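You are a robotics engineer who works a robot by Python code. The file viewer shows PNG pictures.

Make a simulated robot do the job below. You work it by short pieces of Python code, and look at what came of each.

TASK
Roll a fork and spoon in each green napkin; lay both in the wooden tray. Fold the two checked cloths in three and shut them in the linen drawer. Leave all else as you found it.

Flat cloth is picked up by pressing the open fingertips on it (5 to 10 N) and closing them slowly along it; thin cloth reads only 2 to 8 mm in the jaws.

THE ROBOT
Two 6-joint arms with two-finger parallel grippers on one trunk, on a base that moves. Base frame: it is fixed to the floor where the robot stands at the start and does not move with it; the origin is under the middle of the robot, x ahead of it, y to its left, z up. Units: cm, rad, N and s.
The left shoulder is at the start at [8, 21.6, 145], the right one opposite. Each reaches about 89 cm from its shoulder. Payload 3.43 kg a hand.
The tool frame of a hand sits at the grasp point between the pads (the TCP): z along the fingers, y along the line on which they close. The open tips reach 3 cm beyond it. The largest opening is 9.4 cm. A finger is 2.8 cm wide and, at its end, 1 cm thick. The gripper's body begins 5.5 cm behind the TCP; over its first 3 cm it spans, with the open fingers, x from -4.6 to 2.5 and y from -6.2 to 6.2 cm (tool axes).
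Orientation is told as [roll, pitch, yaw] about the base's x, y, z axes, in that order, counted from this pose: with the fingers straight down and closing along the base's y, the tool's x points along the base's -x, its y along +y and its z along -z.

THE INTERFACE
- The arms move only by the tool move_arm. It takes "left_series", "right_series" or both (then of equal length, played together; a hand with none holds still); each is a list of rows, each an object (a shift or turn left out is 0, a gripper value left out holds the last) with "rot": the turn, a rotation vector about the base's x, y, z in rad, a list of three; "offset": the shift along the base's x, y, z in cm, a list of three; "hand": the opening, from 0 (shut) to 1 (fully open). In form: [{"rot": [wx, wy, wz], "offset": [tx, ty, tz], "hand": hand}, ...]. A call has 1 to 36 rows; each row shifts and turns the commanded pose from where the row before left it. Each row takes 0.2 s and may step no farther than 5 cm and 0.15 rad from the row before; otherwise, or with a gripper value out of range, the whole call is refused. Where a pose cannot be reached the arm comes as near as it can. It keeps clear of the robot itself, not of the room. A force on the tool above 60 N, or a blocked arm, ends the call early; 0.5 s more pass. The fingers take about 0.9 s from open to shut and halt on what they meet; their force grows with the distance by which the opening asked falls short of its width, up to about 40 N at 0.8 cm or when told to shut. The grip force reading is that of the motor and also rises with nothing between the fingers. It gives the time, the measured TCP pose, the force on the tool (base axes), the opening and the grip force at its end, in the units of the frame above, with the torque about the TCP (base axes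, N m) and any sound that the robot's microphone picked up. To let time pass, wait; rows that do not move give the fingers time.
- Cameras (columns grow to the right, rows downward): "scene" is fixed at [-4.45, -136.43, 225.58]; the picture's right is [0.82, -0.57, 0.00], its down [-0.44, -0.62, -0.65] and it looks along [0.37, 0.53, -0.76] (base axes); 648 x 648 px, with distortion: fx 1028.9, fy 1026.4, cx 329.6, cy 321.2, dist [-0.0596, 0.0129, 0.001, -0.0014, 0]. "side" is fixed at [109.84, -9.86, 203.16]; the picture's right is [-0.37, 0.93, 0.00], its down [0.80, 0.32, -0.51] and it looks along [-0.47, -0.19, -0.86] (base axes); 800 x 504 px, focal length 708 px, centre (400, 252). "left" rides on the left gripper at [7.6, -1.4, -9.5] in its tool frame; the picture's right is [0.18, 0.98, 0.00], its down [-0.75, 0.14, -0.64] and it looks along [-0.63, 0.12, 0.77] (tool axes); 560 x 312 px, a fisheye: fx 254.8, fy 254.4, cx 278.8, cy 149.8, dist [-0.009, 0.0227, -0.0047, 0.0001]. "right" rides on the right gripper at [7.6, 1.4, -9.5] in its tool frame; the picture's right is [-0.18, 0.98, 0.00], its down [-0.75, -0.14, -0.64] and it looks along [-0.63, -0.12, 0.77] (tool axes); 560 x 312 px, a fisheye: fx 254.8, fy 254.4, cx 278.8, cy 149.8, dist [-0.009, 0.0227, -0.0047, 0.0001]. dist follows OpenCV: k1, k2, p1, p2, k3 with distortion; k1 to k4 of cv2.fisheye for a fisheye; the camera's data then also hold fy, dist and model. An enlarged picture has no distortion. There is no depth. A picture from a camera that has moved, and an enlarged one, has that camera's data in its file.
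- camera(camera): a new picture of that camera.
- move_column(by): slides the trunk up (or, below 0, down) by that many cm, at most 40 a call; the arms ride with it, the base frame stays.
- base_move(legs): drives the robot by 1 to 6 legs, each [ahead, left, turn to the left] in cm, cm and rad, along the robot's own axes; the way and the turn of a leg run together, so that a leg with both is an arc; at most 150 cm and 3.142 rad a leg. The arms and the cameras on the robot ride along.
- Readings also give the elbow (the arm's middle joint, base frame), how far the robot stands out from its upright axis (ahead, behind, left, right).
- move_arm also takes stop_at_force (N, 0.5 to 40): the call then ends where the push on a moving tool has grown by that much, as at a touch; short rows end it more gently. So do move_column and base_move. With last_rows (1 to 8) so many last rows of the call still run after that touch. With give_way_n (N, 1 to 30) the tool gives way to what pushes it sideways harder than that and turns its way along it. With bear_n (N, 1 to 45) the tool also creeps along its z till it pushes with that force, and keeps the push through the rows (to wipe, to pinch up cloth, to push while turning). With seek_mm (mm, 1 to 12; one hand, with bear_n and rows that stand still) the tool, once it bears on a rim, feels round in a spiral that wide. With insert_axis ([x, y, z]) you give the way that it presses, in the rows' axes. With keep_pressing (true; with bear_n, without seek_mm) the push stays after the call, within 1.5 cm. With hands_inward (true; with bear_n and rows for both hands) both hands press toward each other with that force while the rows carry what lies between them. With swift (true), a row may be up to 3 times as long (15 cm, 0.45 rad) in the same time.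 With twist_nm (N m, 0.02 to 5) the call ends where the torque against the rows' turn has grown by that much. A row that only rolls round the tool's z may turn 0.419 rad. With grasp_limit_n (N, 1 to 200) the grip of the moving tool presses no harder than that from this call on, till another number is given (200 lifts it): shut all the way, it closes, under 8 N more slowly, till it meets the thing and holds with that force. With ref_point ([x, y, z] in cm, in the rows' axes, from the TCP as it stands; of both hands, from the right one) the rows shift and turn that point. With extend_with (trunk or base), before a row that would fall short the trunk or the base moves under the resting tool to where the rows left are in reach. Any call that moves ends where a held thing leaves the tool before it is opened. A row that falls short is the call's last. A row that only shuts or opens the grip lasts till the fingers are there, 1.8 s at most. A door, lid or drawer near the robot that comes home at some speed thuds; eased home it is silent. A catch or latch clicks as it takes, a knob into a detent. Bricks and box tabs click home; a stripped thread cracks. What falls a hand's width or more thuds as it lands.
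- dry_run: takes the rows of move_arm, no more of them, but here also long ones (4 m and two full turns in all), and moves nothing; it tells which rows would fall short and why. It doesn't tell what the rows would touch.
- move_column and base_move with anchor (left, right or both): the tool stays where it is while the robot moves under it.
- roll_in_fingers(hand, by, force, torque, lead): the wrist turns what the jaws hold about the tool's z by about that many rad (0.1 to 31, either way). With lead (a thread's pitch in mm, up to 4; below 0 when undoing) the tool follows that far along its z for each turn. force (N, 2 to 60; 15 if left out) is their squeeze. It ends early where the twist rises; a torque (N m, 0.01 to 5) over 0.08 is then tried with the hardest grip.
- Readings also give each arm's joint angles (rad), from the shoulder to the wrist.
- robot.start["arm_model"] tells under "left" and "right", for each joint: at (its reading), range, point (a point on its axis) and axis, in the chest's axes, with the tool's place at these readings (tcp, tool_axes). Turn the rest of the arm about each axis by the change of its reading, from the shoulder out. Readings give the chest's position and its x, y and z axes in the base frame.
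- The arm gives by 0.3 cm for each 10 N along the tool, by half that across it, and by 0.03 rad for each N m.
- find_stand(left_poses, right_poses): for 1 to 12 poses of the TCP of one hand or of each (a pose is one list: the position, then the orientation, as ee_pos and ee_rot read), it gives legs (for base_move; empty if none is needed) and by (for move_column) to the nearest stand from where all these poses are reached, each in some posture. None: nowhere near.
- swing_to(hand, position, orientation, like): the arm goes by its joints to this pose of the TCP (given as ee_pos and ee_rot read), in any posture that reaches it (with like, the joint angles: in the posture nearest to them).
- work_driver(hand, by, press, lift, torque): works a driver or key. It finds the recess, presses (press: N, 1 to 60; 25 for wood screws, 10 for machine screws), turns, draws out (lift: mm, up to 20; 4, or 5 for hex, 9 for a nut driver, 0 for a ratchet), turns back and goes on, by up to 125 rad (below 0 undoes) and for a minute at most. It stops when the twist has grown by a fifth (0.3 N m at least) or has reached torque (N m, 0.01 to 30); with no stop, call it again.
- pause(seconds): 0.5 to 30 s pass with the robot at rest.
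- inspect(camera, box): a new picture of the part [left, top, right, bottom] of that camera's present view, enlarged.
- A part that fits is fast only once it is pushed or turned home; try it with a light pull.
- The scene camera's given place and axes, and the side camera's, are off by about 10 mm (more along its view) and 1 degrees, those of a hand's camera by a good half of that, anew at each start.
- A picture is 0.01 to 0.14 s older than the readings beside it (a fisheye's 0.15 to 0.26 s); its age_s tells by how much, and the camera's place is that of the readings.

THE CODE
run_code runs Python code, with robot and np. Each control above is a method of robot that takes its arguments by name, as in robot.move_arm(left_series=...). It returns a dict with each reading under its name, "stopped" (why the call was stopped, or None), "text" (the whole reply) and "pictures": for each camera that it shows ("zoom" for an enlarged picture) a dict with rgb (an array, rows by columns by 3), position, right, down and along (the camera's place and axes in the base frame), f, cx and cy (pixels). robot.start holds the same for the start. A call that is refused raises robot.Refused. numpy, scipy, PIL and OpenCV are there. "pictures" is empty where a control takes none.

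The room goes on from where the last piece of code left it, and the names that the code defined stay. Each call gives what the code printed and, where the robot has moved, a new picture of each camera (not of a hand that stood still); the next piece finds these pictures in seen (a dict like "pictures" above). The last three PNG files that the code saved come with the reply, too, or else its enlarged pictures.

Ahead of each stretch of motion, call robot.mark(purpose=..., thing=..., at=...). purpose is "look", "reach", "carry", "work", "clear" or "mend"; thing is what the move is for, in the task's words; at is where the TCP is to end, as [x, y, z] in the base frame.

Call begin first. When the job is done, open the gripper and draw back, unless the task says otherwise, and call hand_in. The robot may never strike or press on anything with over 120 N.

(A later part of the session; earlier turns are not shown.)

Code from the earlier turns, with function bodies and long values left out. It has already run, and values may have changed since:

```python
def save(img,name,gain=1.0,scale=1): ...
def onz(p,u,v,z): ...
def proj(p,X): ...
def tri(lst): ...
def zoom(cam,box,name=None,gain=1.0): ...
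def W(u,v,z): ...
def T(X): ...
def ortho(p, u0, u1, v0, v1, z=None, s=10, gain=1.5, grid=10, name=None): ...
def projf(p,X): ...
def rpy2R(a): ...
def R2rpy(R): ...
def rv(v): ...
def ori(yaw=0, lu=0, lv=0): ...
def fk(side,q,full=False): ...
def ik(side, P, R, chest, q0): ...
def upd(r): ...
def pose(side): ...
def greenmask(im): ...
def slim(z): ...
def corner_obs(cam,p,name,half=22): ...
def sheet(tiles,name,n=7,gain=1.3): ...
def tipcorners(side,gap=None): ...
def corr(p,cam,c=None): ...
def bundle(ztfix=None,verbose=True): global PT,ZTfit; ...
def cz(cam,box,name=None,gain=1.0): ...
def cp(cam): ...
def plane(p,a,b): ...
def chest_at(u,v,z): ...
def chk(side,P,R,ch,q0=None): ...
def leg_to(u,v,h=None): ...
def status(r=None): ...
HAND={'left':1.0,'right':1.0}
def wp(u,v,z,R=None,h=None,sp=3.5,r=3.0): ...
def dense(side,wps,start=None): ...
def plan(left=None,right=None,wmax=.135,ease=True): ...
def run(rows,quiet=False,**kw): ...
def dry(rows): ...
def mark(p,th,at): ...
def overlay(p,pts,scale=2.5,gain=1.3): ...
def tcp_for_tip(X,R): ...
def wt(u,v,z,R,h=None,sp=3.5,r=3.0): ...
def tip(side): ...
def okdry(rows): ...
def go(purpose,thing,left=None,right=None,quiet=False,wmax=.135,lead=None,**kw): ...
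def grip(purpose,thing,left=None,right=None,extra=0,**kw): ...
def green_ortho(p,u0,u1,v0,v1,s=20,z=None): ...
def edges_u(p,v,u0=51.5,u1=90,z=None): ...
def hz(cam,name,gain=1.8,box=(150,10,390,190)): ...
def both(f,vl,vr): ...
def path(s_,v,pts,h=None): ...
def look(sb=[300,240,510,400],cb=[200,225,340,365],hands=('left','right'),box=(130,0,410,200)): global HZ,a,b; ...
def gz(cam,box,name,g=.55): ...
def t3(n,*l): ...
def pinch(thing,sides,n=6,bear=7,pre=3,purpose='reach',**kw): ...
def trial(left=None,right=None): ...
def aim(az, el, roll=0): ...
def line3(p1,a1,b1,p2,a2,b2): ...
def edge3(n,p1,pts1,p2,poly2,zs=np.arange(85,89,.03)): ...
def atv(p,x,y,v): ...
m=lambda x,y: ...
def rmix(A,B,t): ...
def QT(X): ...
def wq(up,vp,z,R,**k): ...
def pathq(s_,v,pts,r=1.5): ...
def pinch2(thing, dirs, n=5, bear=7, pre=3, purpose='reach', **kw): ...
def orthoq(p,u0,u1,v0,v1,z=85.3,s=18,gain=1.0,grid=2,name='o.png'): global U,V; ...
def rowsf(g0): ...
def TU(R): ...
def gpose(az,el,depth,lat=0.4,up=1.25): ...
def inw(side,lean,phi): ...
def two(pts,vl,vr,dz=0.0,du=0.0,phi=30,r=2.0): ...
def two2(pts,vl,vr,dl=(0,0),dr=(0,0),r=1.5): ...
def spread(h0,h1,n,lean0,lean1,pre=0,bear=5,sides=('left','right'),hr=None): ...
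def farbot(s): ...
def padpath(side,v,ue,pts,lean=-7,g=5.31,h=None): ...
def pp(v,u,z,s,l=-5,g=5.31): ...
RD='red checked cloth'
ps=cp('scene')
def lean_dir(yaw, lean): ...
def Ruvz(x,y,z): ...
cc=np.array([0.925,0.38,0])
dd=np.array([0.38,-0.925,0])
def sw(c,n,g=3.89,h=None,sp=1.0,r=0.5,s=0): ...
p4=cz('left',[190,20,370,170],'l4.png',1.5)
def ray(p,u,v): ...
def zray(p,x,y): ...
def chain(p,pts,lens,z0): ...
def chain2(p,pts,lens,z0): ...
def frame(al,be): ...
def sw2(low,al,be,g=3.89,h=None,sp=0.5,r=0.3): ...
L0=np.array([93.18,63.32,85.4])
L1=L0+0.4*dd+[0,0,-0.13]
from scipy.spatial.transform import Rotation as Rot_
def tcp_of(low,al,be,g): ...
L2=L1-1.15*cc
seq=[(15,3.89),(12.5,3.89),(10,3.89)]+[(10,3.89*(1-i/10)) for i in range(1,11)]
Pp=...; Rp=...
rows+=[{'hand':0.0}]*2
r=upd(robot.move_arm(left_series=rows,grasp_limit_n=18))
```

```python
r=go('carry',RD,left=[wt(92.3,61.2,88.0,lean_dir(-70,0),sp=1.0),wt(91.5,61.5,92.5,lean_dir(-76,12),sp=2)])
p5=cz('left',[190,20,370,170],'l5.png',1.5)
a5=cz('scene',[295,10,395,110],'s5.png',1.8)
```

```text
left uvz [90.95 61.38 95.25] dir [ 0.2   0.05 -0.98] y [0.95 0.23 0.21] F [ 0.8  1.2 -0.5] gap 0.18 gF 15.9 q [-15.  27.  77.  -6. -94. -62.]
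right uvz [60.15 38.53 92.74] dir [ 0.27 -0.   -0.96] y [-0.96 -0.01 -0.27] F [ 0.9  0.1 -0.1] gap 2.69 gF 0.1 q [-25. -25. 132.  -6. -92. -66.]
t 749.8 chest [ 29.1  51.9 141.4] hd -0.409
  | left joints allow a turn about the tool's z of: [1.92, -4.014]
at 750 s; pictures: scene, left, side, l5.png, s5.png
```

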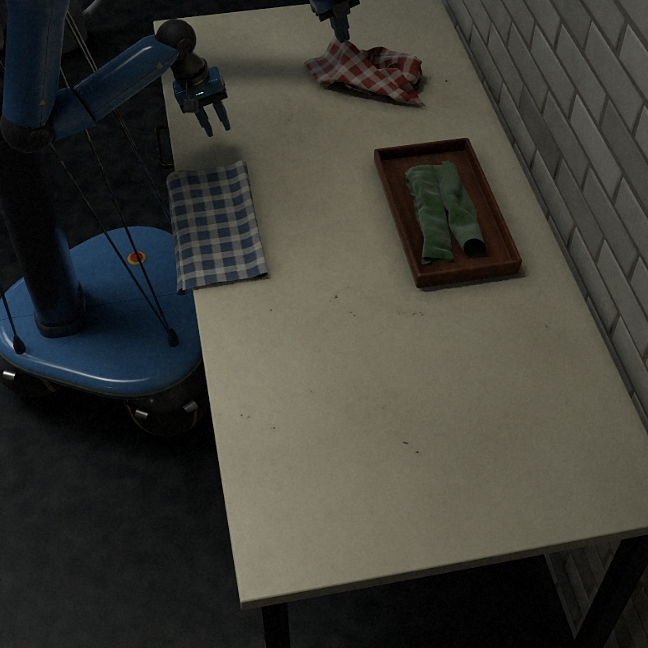

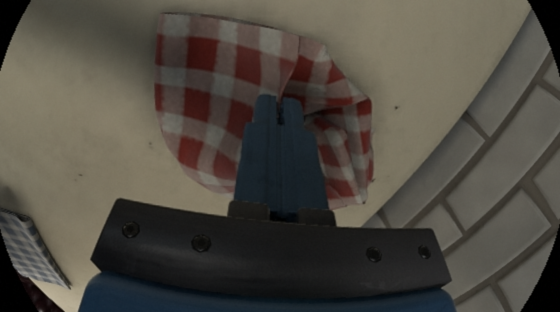

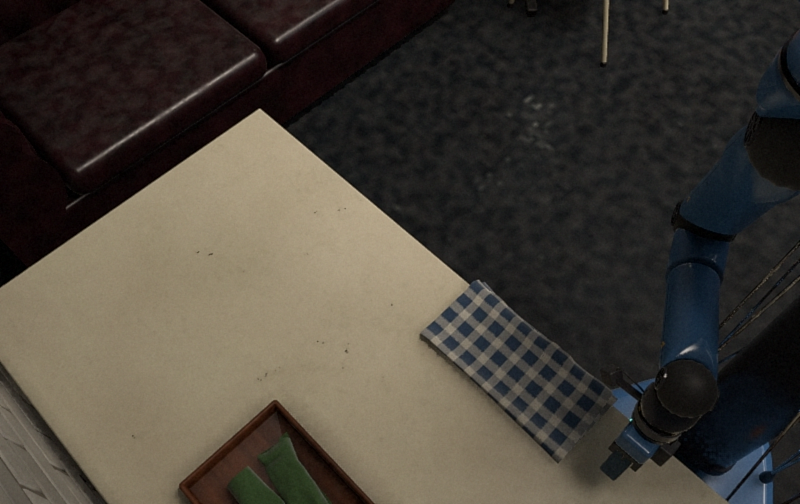

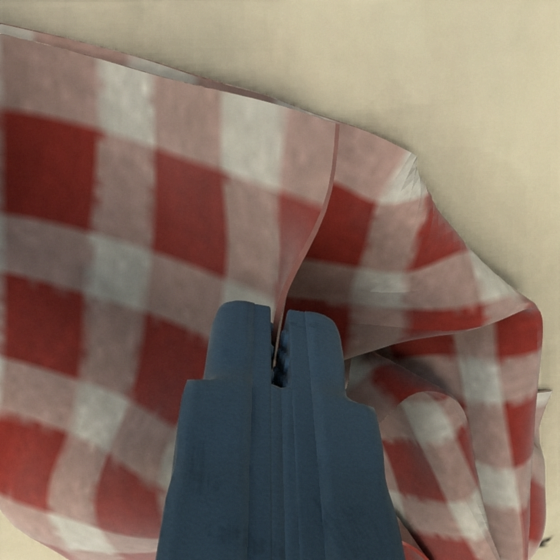

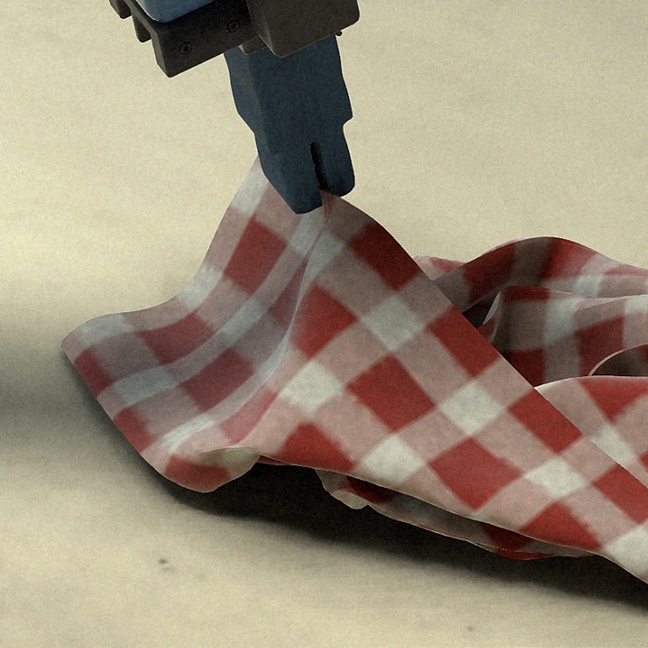

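```python
Lw=[wt(93,60.5,104,ori(-84,34),sp=3),wt(93,60.5,119,ori(-90,57),sp=3.5),wt(91,61.5,133.5,ori(-95,76),sp=3)]
Rw=[wt(66,39,95,ori(65,35),sp=3),wt(73,40,101,ori(30,60),sp=3),wt(78,42,106,aim(12,10),h=0.27,sp=3)]
print(trial(Lw,Rw))
```

```text
(16, 'every row is in reach')
at 750 s; pictures: scene, side
```

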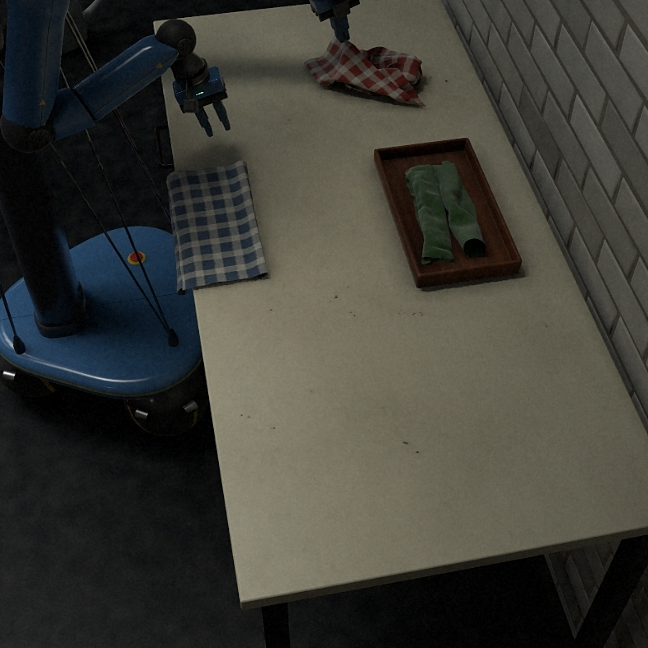

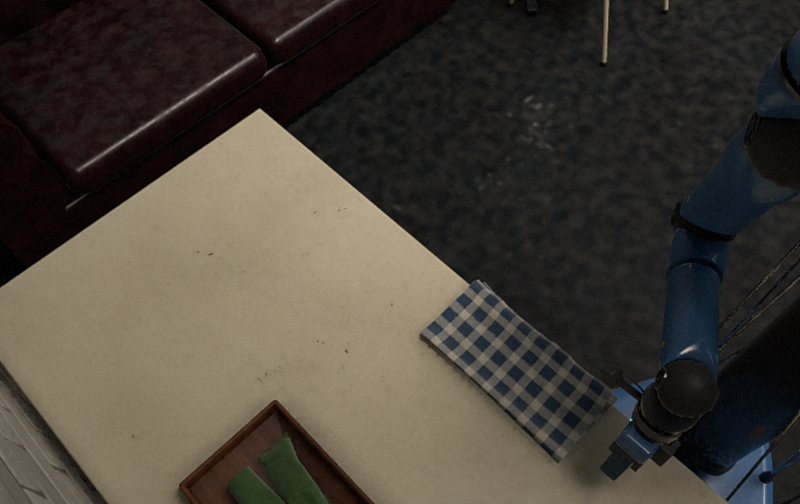

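```python
r=go('carry',RD,left=Lw,right=Rw)
a5=cz('scene',[250,0,450,200],'s5.png',1.7)
```

```text
left uvz [ 88.05  61.52 134.19] dir [ 0.97  0.   -0.24] y [ 0.24 -0.08  0.97] F [-2.5  0.7  0.4] gap 0.18 gF 16.2 q [-21.  26. 134. -21. -85. -88.]
right uvz [ 75.09  41.37 106.55] dir [ 0.96  0.2  -0.18] y [-0.21  0.98 -0.  ] F [1.6 2.  1.4] gap 2.69 gF 0.0 q [-20. -26. 128. -22. -24.  21.]
t 753.5 chest [ 29.1  51.9 141.4] hd -0.409
  | left joints allow a turn about the tool's z of: [1.396, -4.538]
  | right joints allow a turn about the tool's z of: [2.618, -3.316]
at 754 s; pictures: scene, right, left, side, s5.png
```

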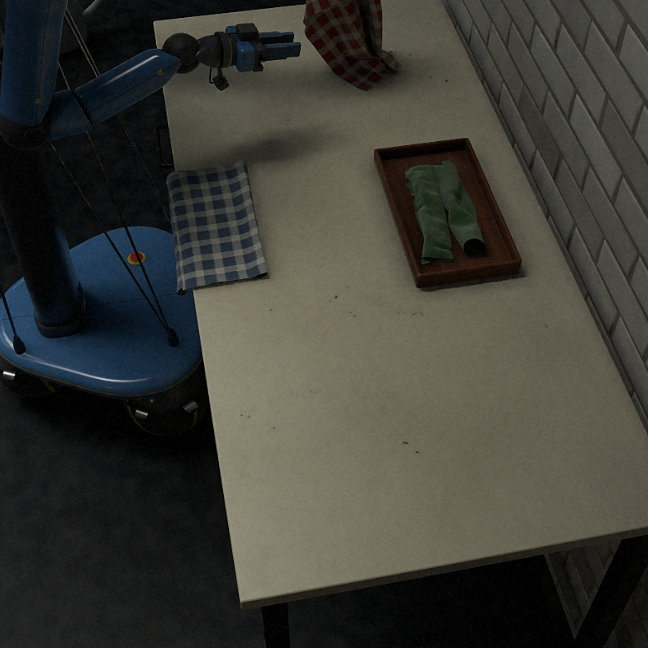

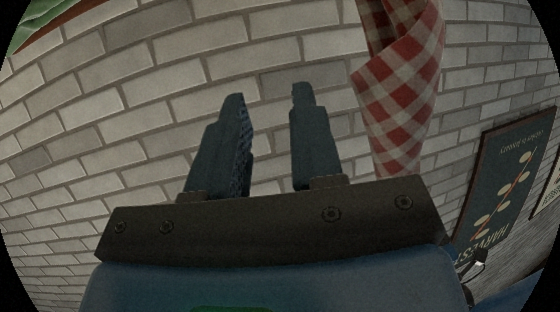

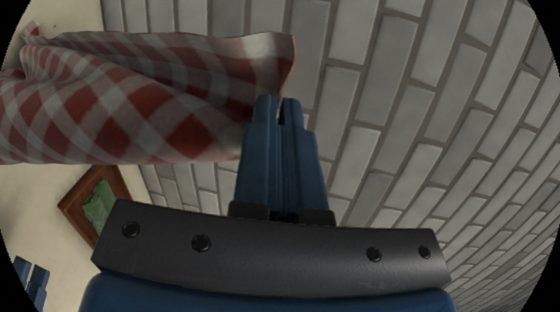

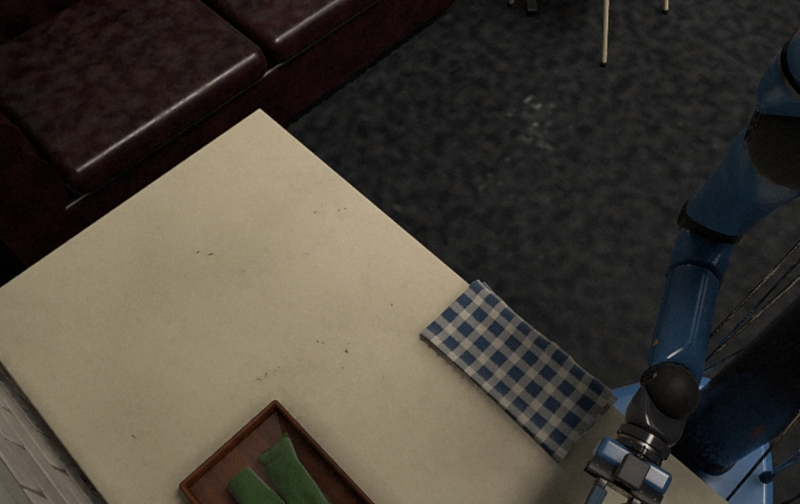

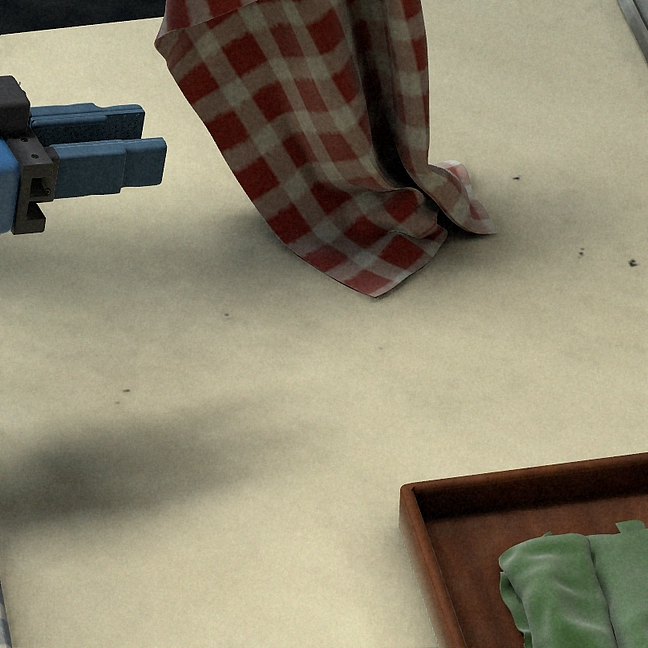

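```python
q1=cz('right',[310,0,490,180],'q1.png',1.6)
p6=cz('left',[0,10,200,190],'l6.png',1.6)
a6=cz('scene',[290,0,370,80],'s6.png',2.2)
```

```text
at 757 s; pictures: q1.png, l6.png, s6.png
```

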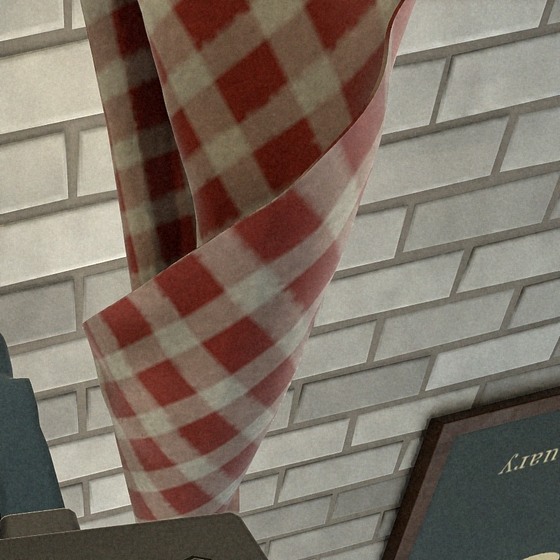

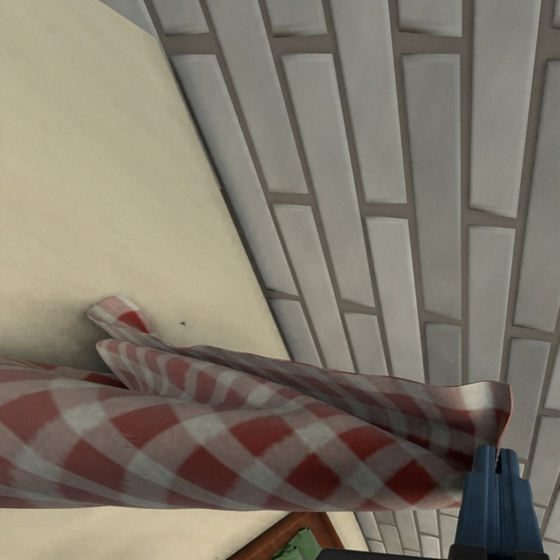

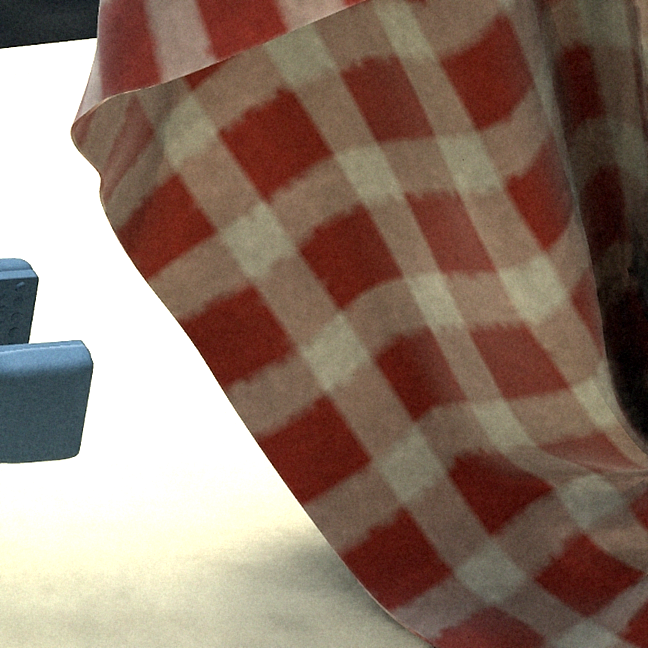

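```python
q2=cz('right',[340,20,440,120],'q2.png',1.8)
q3=cz('right',[340,60,440,180],'q3.png',1.8)
a7=cz('scene',[296,0,356,60],'s7.png',1.7)
pc=cp('side')
for X in [(90,53,108),(88,55,106),(92,52,110)]: print(projf(pc,W(*X)),projf(ps,W(*X)),projf(q1,W(*X)))
```

```text
[[605.85449582 703.66485595]] [[344.8559511   -2.33118768]] [[ 95.62360653 304.60074786]]
[[626.25006605 703.01112045]] [[333.29220713   1.79711894]] [[150.72628244 262.32046634]]
[[591.8985079  712.05607894]] [[355.66154066  -9.23908631]] [[ 65.97202917 335.78350519]]
at 757 s; pictures: q2.png, q3.png, s7.png
```

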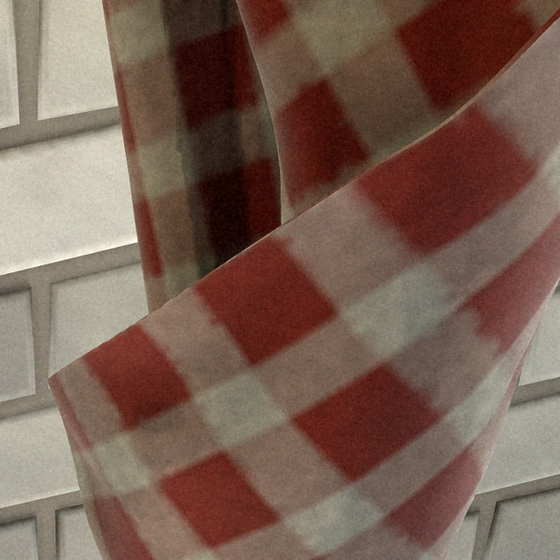

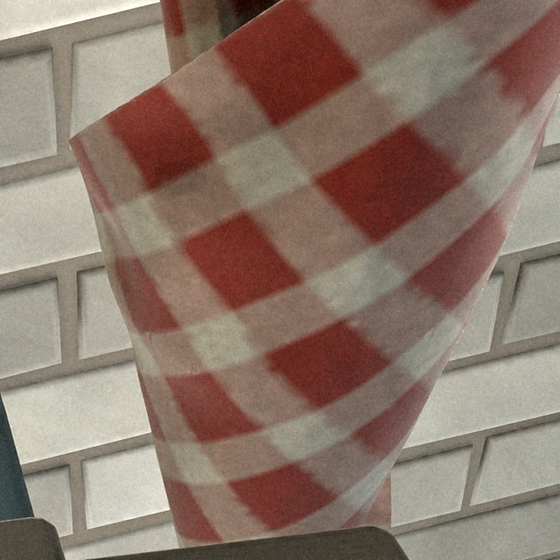

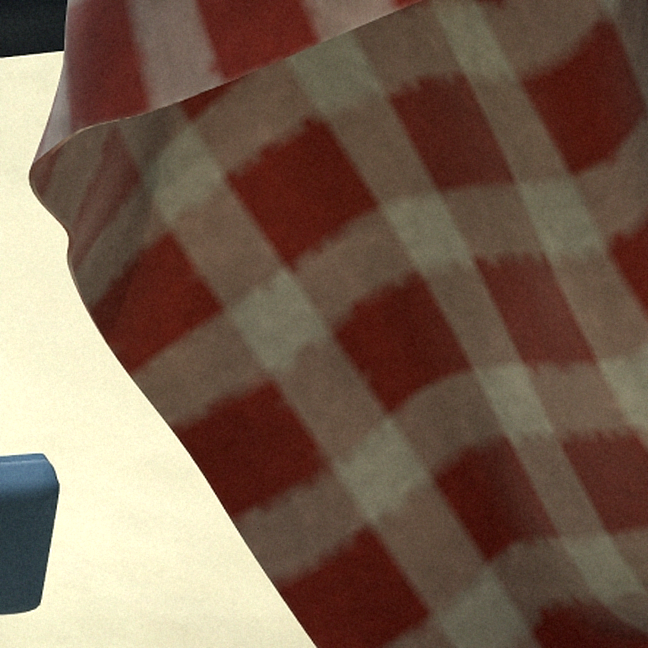

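```python
t3('13.05',(q2,470,105),(a7,70,132))
t3('10.75',(q2,352,181),(a7,150,110))
t3('9.1',(q2,275,232),(a7,225,82))
t3('6.8',(q2,192,286),(a7,320,42))
t3('5.15',(q2,137,322),(a7,400,10))
from scipy.optimize import least_squares
def tri2(*l):
    A=np.zeros((3,3)); b=np.zeros(3)
    for p,x,y in l:
        o,d=ray(p,x,y); M=np.eye(3)-np.outer(d,d); A+=M; b+=M@o
    return np.linalg.solve(A,b)
def step(p,x,y,P0,L,far=True):
    o,d=ray(p,x,y); w=o-P0; bq=w@d; disc=bq*bq-(w@w-L*L)
    if disc<0: print('short',np.sqrt(w@w-bq*bq),L); return o-bq*d
    return o+(-bq+(1 if far else -1)*np.sqrt(disc))*d
P=tri2((q2,137,322),(a7,400,10))
for (x,y),L in [((85,357),2.3),((60,372),1.65),((49,380),1.2)]:
    P=step(q2,x,y,P,L); print(T(P).round(1))
```

```text
13.05 [ 81.7  56.6 103.3] [0.02, 0.02]
10.75 [ 83.1  55.5 104.3] [0.0, 0.0]
9.1 [ 84.5  54.8 105.2] [0.03, 0.03]
6.8 [ 86.2  54.1 106.3] [0.01, 0.01]
5.15 [ 87.7  53.5 107.2] [0.02, 0.02]
[ 89.6  53.1 108.4]
[ 91.1  53.  109.1]
[ 92.2  53.2 109.6]
at 757 s; pictures: none, as the robot has not moved
```

```python
def rz(deg): return Rot_.from_rotvec([0,0,np.radians(deg)]).as_matrix()
print(TU(inw('left',76,75)).round(2)); print(TU(rz(-75)@ori(-95,76)).round(2))
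Lw=[wt(92,61,137,rz(-38)@ori(-95,76),sp=3),wt(93,60,139.5,rz(-80)@ori(-95,76),sp=3)]
Rw=[wt(81,42.5,110,aim(42,10),sp=3),wt(85,45,114,aim(75,8),sp=3)]
print(trial(Lw,Rw))
c_=chest_at(29.1,51.9,141.4)
for az in (75,90,105):
    R=aim(az,10); print(az,chk('right',W(86,58,116)-3*R[:,2],R,c_))
R=rz(-80)@ori(-95,76); print(chk('left',W(93,60,139.5)-3*R[:,2],R,c_))
```

```text
[[ 0.94  0.26 -0.23]
 [ 0.24 -0.    0.97]
 [ 0.25 -0.97 -0.06]]
[[ 0.97  0.24  0.08]
 [-0.02 -0.26  0.97]
 [ 0.25 -0.94 -0.24]]
(12, 'every row is in reach')
75 (array([ -7.,  16., 103.,  70., -76., -56.]), np.float64(0.0), array([ 51.,  32., 108.]))
90 (array([ -5.,  25.,  90.,  79., -89., -65.]), np.float64(0.0), array([ 56.,  32., 110.]))
105 (array([  -6.,   35.,   73.,   83., -102.,  -74.]), np.float64(0.0), array([ 61.,  33., 114.]))
(array([  10.,   52.,   91.,   81., -101., -133.]), np.float64(0.0), array([ 67.,  79., 122.]))
at 757 s; pictures: scene, side
```

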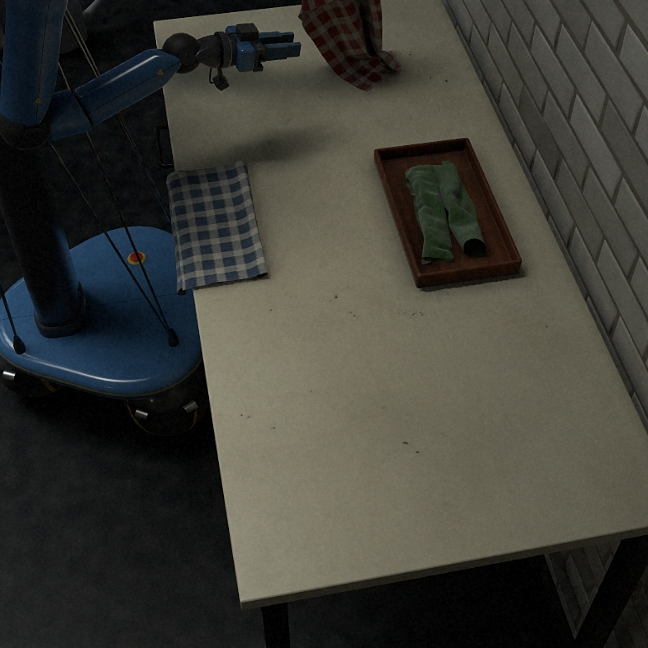

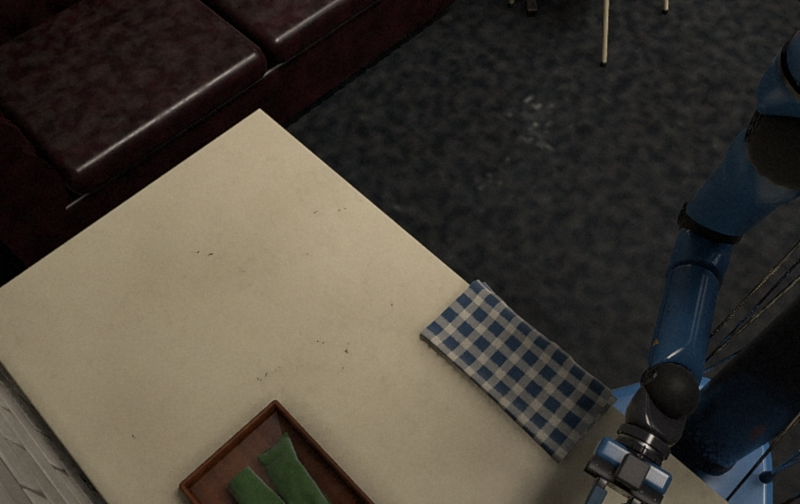

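```python
r=go('reach',RD,left=Lw,right=Rw)
```

```text
left uvz [ 92.59  62.91 140.2 ] dir [ 0.17 -0.96 -0.24] y [-0.04 -0.25  0.97] F [-1.6  0.8  1.3] gap 0.18 gF 15.7 q [   9.   52.   91.   81. -101. -133.]
right uvz [ 84.23  42.11 114.38] dir [ 0.25  0.96 -0.13] y [-0.97  0.26 -0.  ] F [ 1.  -1.1  0.7] gap 2.69 gF 0.1 q [ 11.  14. 101.  81. -89. -65.]
t 759.4 chest [ 29.1  51.9 141.4] hd -0.409
  | left joints allow a turn about the tool's z of: [0.698, -5.236]
  | right joints allow a turn about the tool's z of: [4.014, -1.745]
at 760 s; pictures: scene, right, left, side
```

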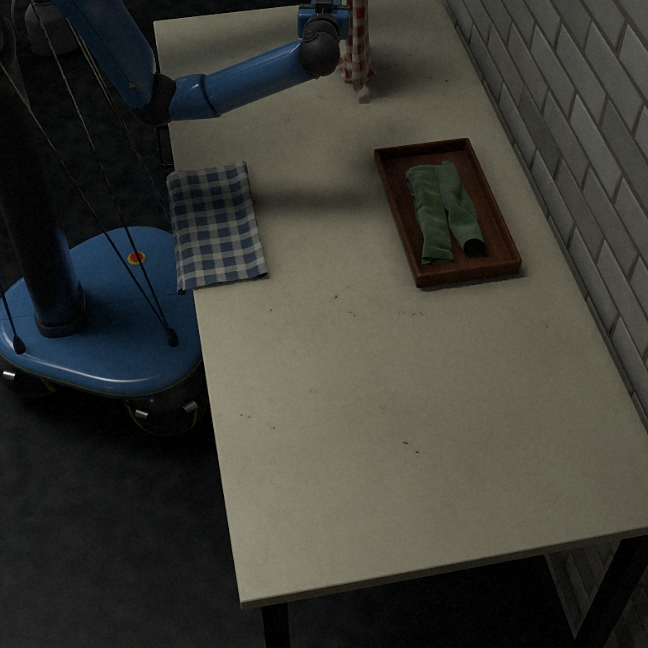

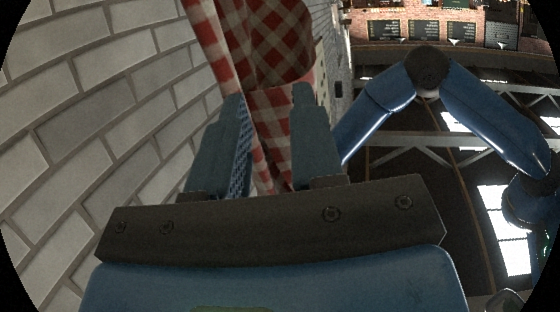

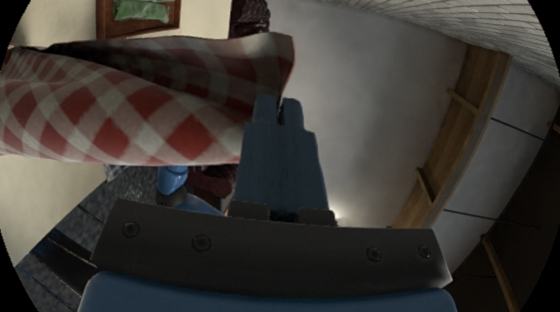

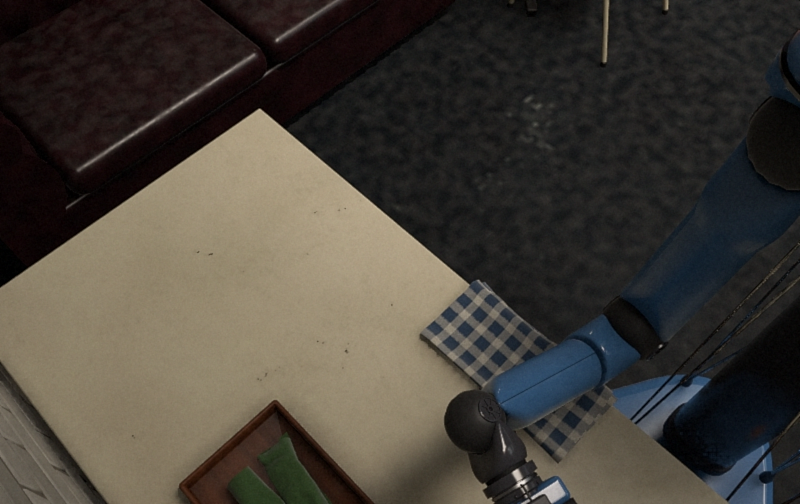

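```python
q1=cz('right',[170,0,370,200],'q1.png',1.6)
q2=cz('right',[225,55,325,155],'q2.png',1.8)
p6=cz('left',[0,10,200,190],'l6.png',1.5)
```

```text
at 762 s; pictures: q1.png, q2.png, l6.png
```

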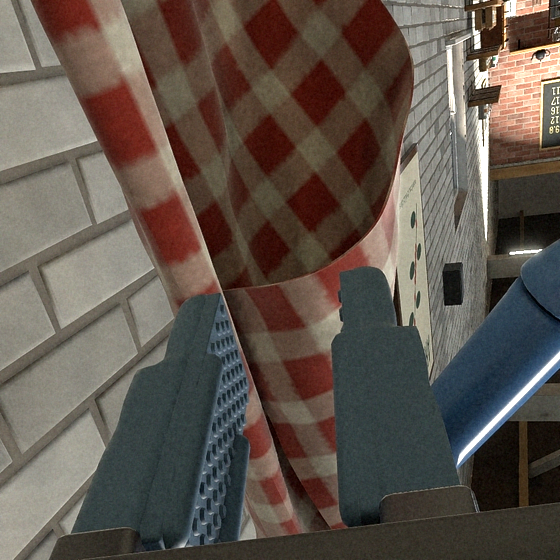

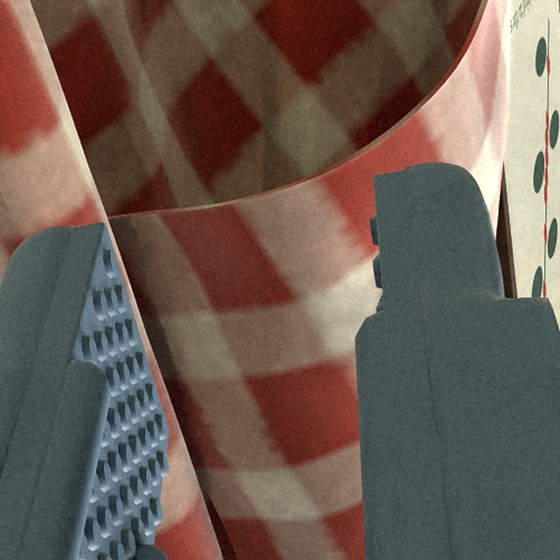

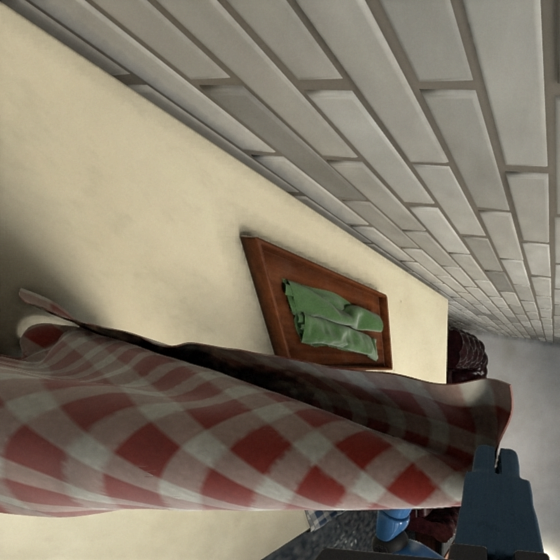

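```python
a7=cz('scene',[310,0,420,110],'s7.png',1.9)
o,d=ray(q2,200,210)
for L in (24,26,28,30): print(T(o+L*d).round(1))
Lw=[wt(93,60,145.5,rz(-80)@ori(-95,78),sp=2)]
Rw=[wt(84.5,44.5,119.5,aim(75,8),sp=2)]
print(trial(Lw,Rw))
```

```text
[ 89.1  53.3 115.7]
[ 89.9  55.  116.3]
[ 90.7  56.8 116.9]
[ 91.5  58.5 117.5]
(4, 'every row is in reach')
at 762 s; pictures: scene, side, s7.png
```

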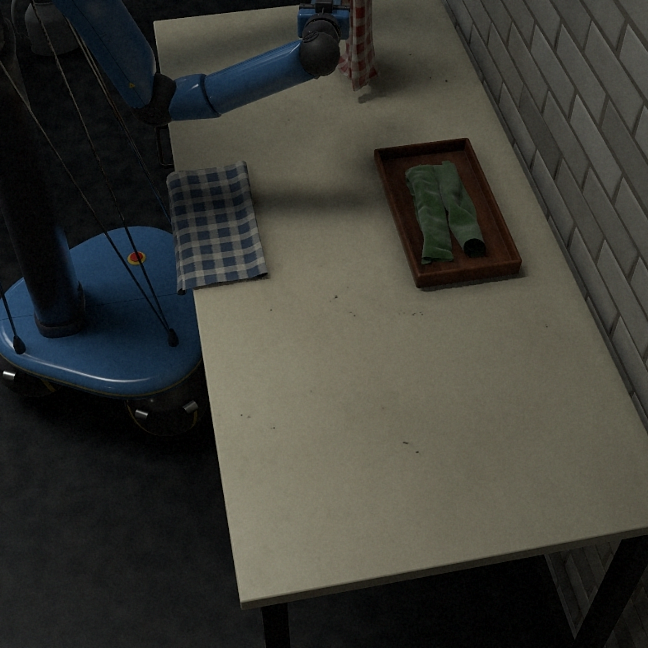

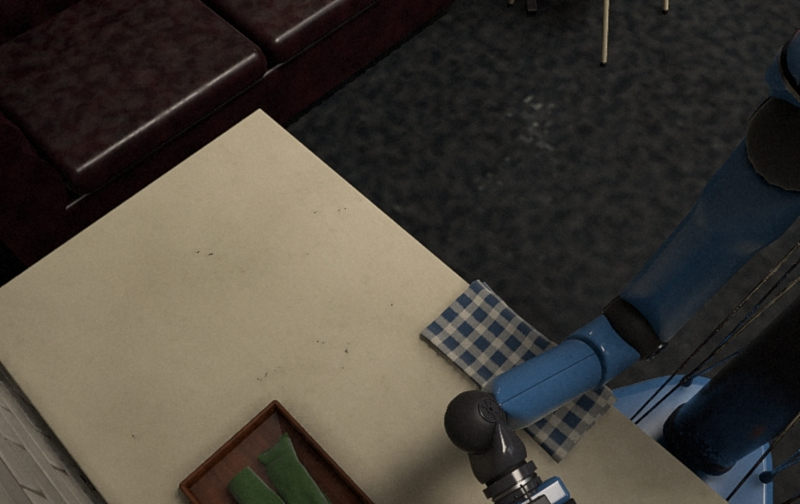

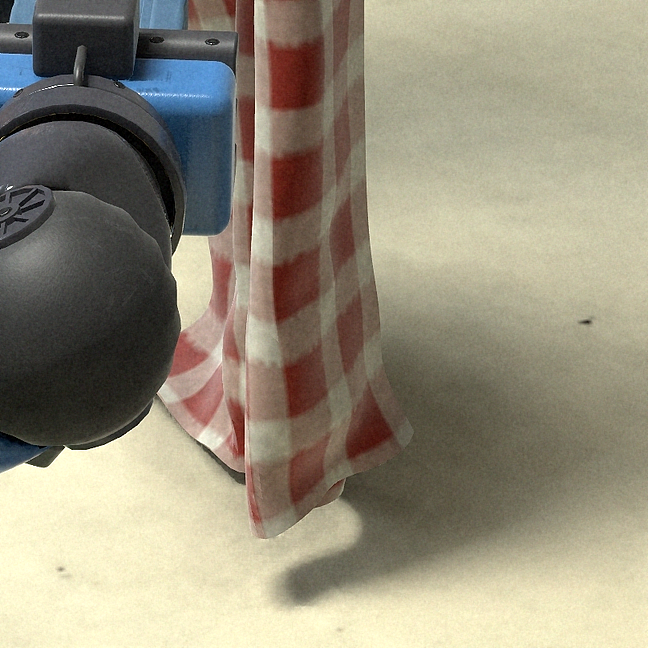

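```python
import time; time.sleep(2)
q1=cz('right',[170,0,370,200],'q1.png',1.6)
a7=cz('scene',[310,0,420,110],'s7.png',1.9)
```

```text
at 762 s; pictures: q1.png, s7.png
```

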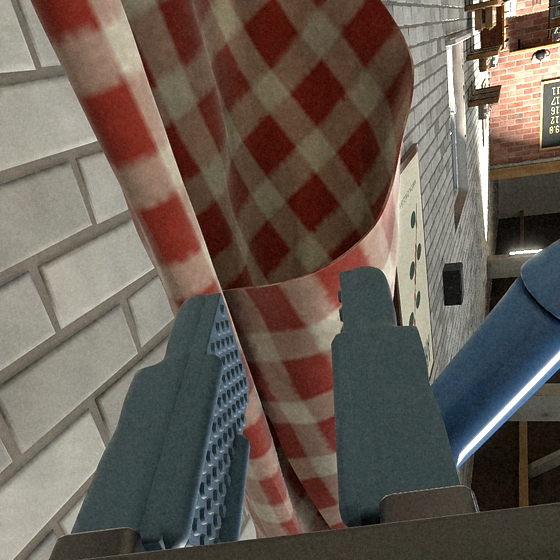

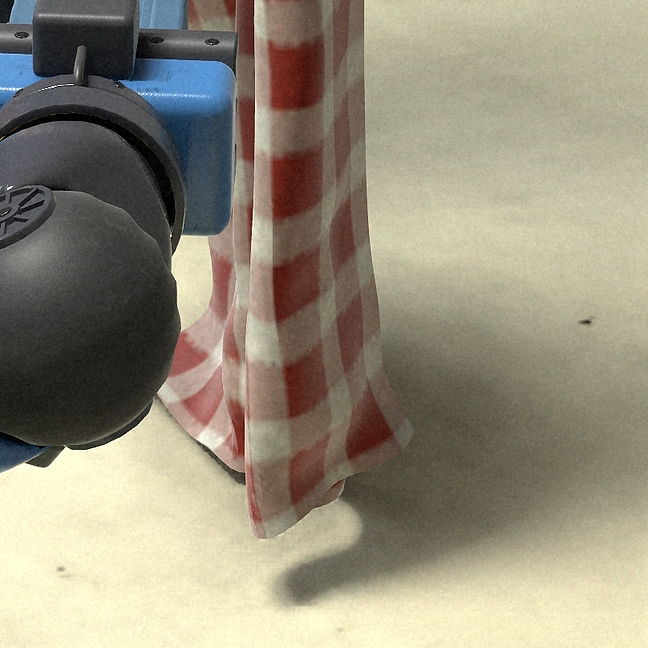

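```python
Lw=[wt(88,59,132.5,rz(-80)@ori(-95,75),sp=2),wt(74,56,126,rz(-78)@ori(-95,72),sp=2)]
Rw=[wt(80,42.5,109.5,aim(73,9),sp=2),wt(69,39,104,aim(68,10),sp=2)]
print(trial(Lw,Rw))
r=go('carry',RD,left=Lw,right=Rw)
time.sleep(2)
q1=cz('right',[170,0,370,200],'q1.png',1.6)
a7=cz('scene',[220,0,400,180],'s7.png',1.8)
```

```text
(14, 'every row is in reach')
left uvz [ 73.34  58.72 126.97] dir [ 0.19 -0.93 -0.3 ] y [-0.03 -0.31  0.95] F [-1.3  1.8  1.9] gap 0.18 gF 16.1 q [   7.   16.  134.   78. -103. -126.]
right uvz [ 67.92  36.29 104.52] dir [ 0.37  0.91 -0.17] y [-0.93  0.37  0.  ] F [ 2.7 -0.5  0.4] gap 2.69 gF 0.1 q [ 29. -14. 116.  82. -99. -80.]
t 765.0 chest [ 29.1  51.9 141.4] hd -0.409
  | left joints allow a turn about the tool's z of: [0.698, -5.061]
  | right joints allow a turn about the tool's z of: [4.363, -1.571]
at 767 s; pictures: scene, right, left, side, q1.png, s7.png
```

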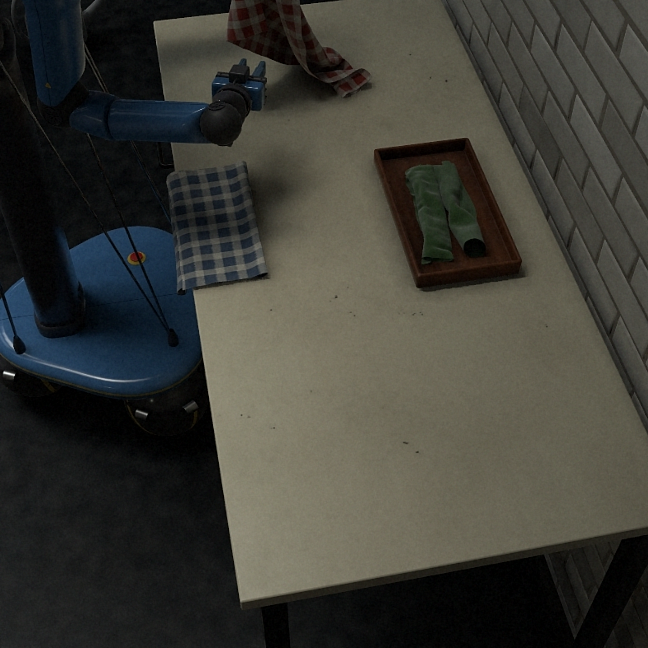

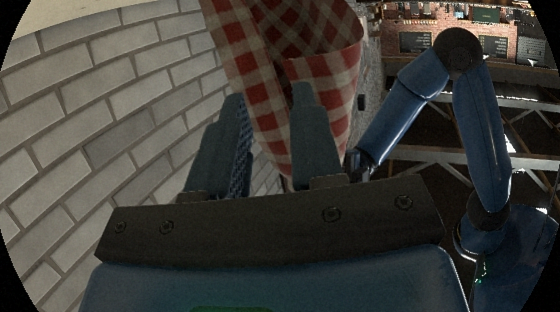

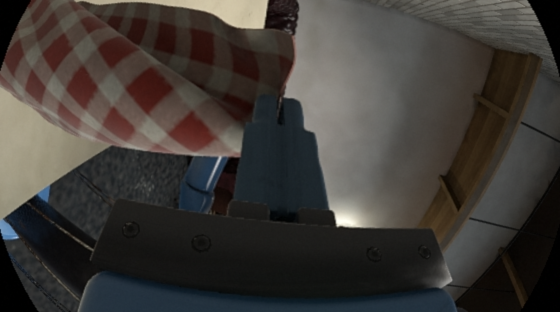

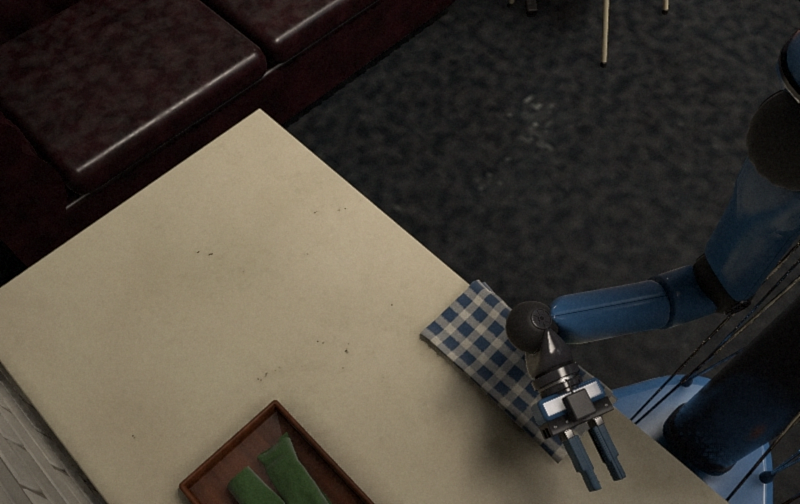

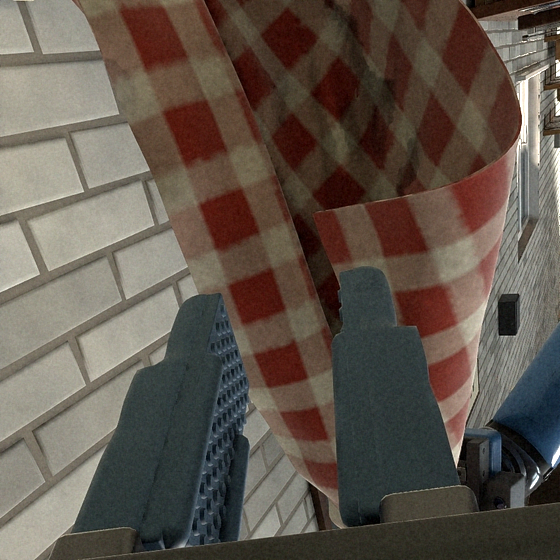

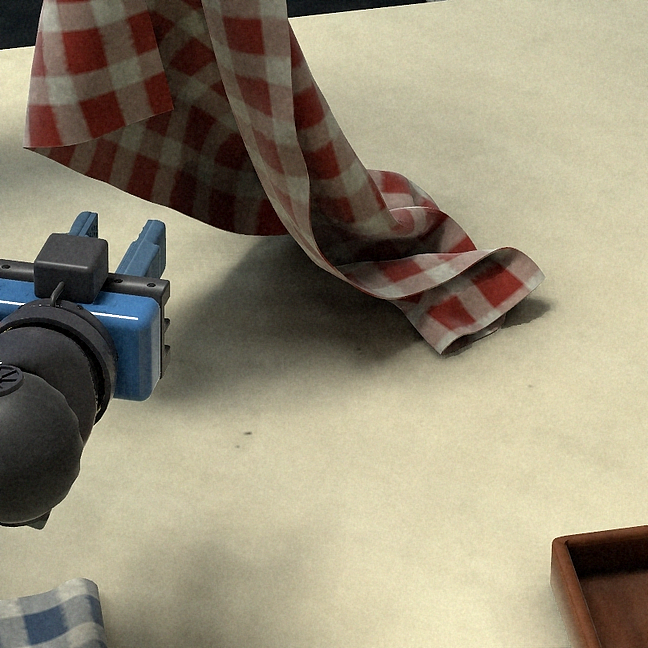

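```python
q2=cz('right',[270,25,380,135],'q2.png',1.7)
a8=cz('scene',[220,0,290,70],'s8.png',2.2)
```

```text
at 767 s; pictures: q2.png, s8.png
```

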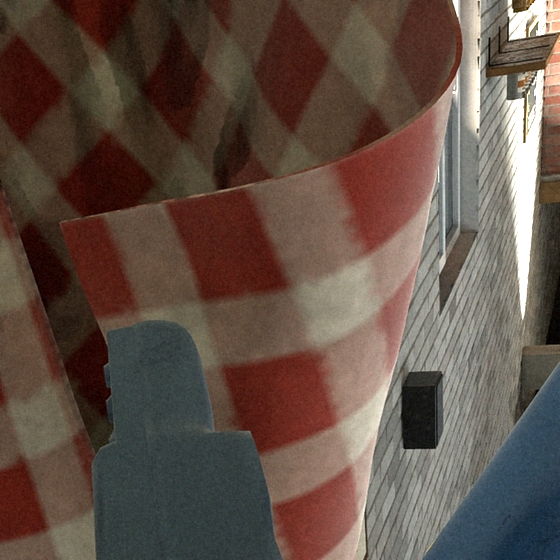

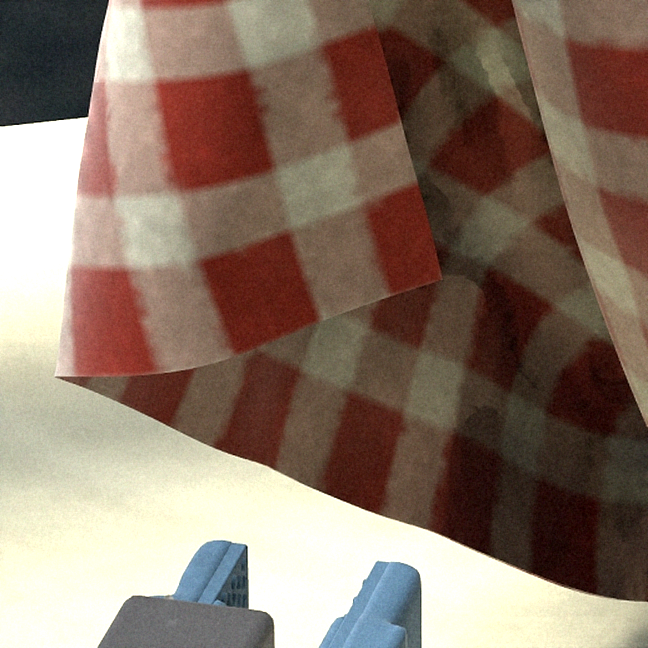

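```python
t3('corner',(q2,61,222),(a8,441,278))
t3('L1.2',(q2,103,215),(a8,393,292))
t3('L2.85',(q2,163,202),(a8,320,319))
t3('L5.15',(q2,246,187),(a8,233,354))
t3('L6.8',(q2,333,163),(a8,160,373))
t3('L9.1',(q2,440,100),(a8,75,376))
t3('S2.3',(q2,97,318),(a8,417,184))
t3('2.85,2.3',(q2,203,301),(a8,290,231))
t3('5.15,2.3',(q2,290,284),(a8,198,261))
t3('2.85,3.95',(q2,225,367),(a8,274,168))
t3('5.15,3.95',(q2,316,348),(a8,178,192))
t3('5.15,6.25',(q2,336,422),(a8,155,80))
```

```text
corner [ 73.6  51.1 103.6] [0.03, 0.03]
L1.2 [ 72.5  50.9 103.5] [0.04, 0.04]
L2.85 [ 70.8  50.5 103.3] [0.01, 0.01]
L5.15 [ 68.7  49.8 103.1] [0.03, 0.03]
L6.8 [ 67.   49.8 102.8] [0.01, 0.01]
L9.1 [ 65.2  51.1 102.1] [0.01, 0.01]
S2.3 [ 73.2  51.3 105.9] [0.03, 0.03]
2.85,2.3 [ 70.2  50.7 105.5] [0.01, 0.01]
5.15,2.3 [ 68.1  50.4 105.2] [0.02, 0.02]
2.85,3.95 [ 70.   50.8 107.1] [0.04, 0.04]
5.15,3.95 [ 67.8  50.8 106.7] [0.02, 0.02]
5.15,6.25 [ 67.7  51.8 108.9] [0.04, 0.04]
at 767 s; pictures: none, as the robot has not moved
```

```python
for (bv,tz) in [(51.9,141.4),(51.9,150),(45,141.4),(40,141.4),(40,150)]:
    c_=chest_at(29.1,bv,tz)
    for az,el in [(105,5),(112,5),(120,5),(120,15),(130,15)]:
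        R=aim(az,el); q,e,el_=chk('right',W(72,52,106.3)-3*R[:,2],R,c_); print(bv,tz,az,el,q,round(float(e),2))
    R=rz(-78)@ori(-95,72); print('   left',chk('left',W(74,56,126)-3*R[:,2],R,c_)[:2])
```

```text
51.9 141.4 105 5 [   1.    9.   92.   88. -107.  -80.] 0.0
51.9 141.4 112 5 [   0.   13.   86.   88. -113.  -82.] 0.0
51.9 141.4 120 5 [  -2.   16.   82.   88. -115.  -84.] 1.41
51.9 141.4 120 15 [  -3.   16.   89.   81. -115.  -82.] 1.87
51.9 141.4 130 15 [  -5.   18.   85.   81. -115.  -85.] 4.65
   left (array([   8.,   16.,  134.,   77., -103., -126.]), np.float64(0.0))
51.9 150 105 5 [   1.   10.   75.   83. -106.  -97.] 0.0
51.9 150 112 5 [   0.   14.   69.   82. -111.  -99.] 0.0
51.9 150 120 5 [  -2.   19.   62.   80. -115. -103.] 0.75
51.9 150 120 15 [  -3.   17.   72.   73. -115.  -99.] 0.49
51.9 150 130 15 [  -5.   21.   65.   71. -115. -104.] 3.12
   left (array([   8.,    5.,  128.,   74.,  -99., -142.]), np.float64(0.0))
45 141.4 105 5 [ -8.   9.  91.  86. -98. -80.] 0.0
45 141.4 112 5 [  -9.   14.   85.   87. -104.  -82.] 0.0
45 141.4 120 5 [ -10.   19.   77.   87. -110.  -85.] 0.0
45 141.4 120 15 [ -11.   19.   85.   79. -112.  -81.] 0.0
45 141.4 130 15 [ -13.   23.   78.   79. -115.  -86.] 1.54
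   left (array([  19.,   18.,  131.,   87., -109., -128.]), np.float64(0.0))
40 141.4 105 5 [-15.  11.  89.  85. -91. -80.] 0.0
40 141.4 112 5 [-15.  16.  83.  86. -97. -82.] 0.0
40 141.4 120 5 [ -16.   21.   74.   86. -104.  -86.] 0.0
40 141.4 120 15 [ -17.   21.   82.   78. -106.  -81.] 0.0
40 141.4 130 15 [ -18.   28.   71.   77. -113.  -87.] 0.0
   left (array([  27.,   20.,  127.,   92., -113., -130.]), np.float64(0.0))
40 150 105 5 [-15.  12.  72.  85. -90. -96.] 0.0
40 150 112 5 [-15.  17.  64.  84. -96. -99.] 0.0
40 150 120 5 [ -16.   24.   54.   82. -103. -103.] 0.0
40 150 120 15 [ -17.   22.   65.   74. -102.  -96.] 0.0
40 150 130 15 [ -18.   30.   53.   71. -109. -104.] 0.0
   left (array([  27.,   10.,  122.,   86., -113., -147.]), np.float64(0.0))
at 767 s; pictures: none, as the robot has not moved
```

```python
def epi(p,x,y,q,curve):
    best=None
    for (x0,y0),(x1,y1) in zip(curve[:-1],curve[1:]):
        for t in np.linspace(0,1,60):
            xx,yy=x0+t*(x1-x0),y0+t*(y1-y0); X=tri2((p,x,y),(q,xx,yy)); o,d=ray(p,x,y); e=np.linalg.norm(np.cross(X-o,d))
            if best is None or e<best[0]: best=(e,T(X).round(1))
    return best
cur=[(205,0),(235,65),(272,165),(305,255),(335,335)]
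for xy in [(514,0),(540,110),(565,205),(600,310),(647,425)]: print(epi(a8,*xy,q1,cur))
```

```text
(np.float64(0.008885585911397553), array([ 76. ,  55. , 107.9]))
(np.float64(4.062349742341649e-06), array([ 76.5,  54.8, 105.1]))
(np.float64(0.0034343663922080207), array([ 77. ,  54.8, 102.6]))
(np.float64(0.010339012732962618), array([77.8, 55.1, 99.5]))
(np.float64(0.0009196363280280992), array([78.8, 55.4, 96. ]))
at 767 s; pictures: none, as the robot has not moved
```

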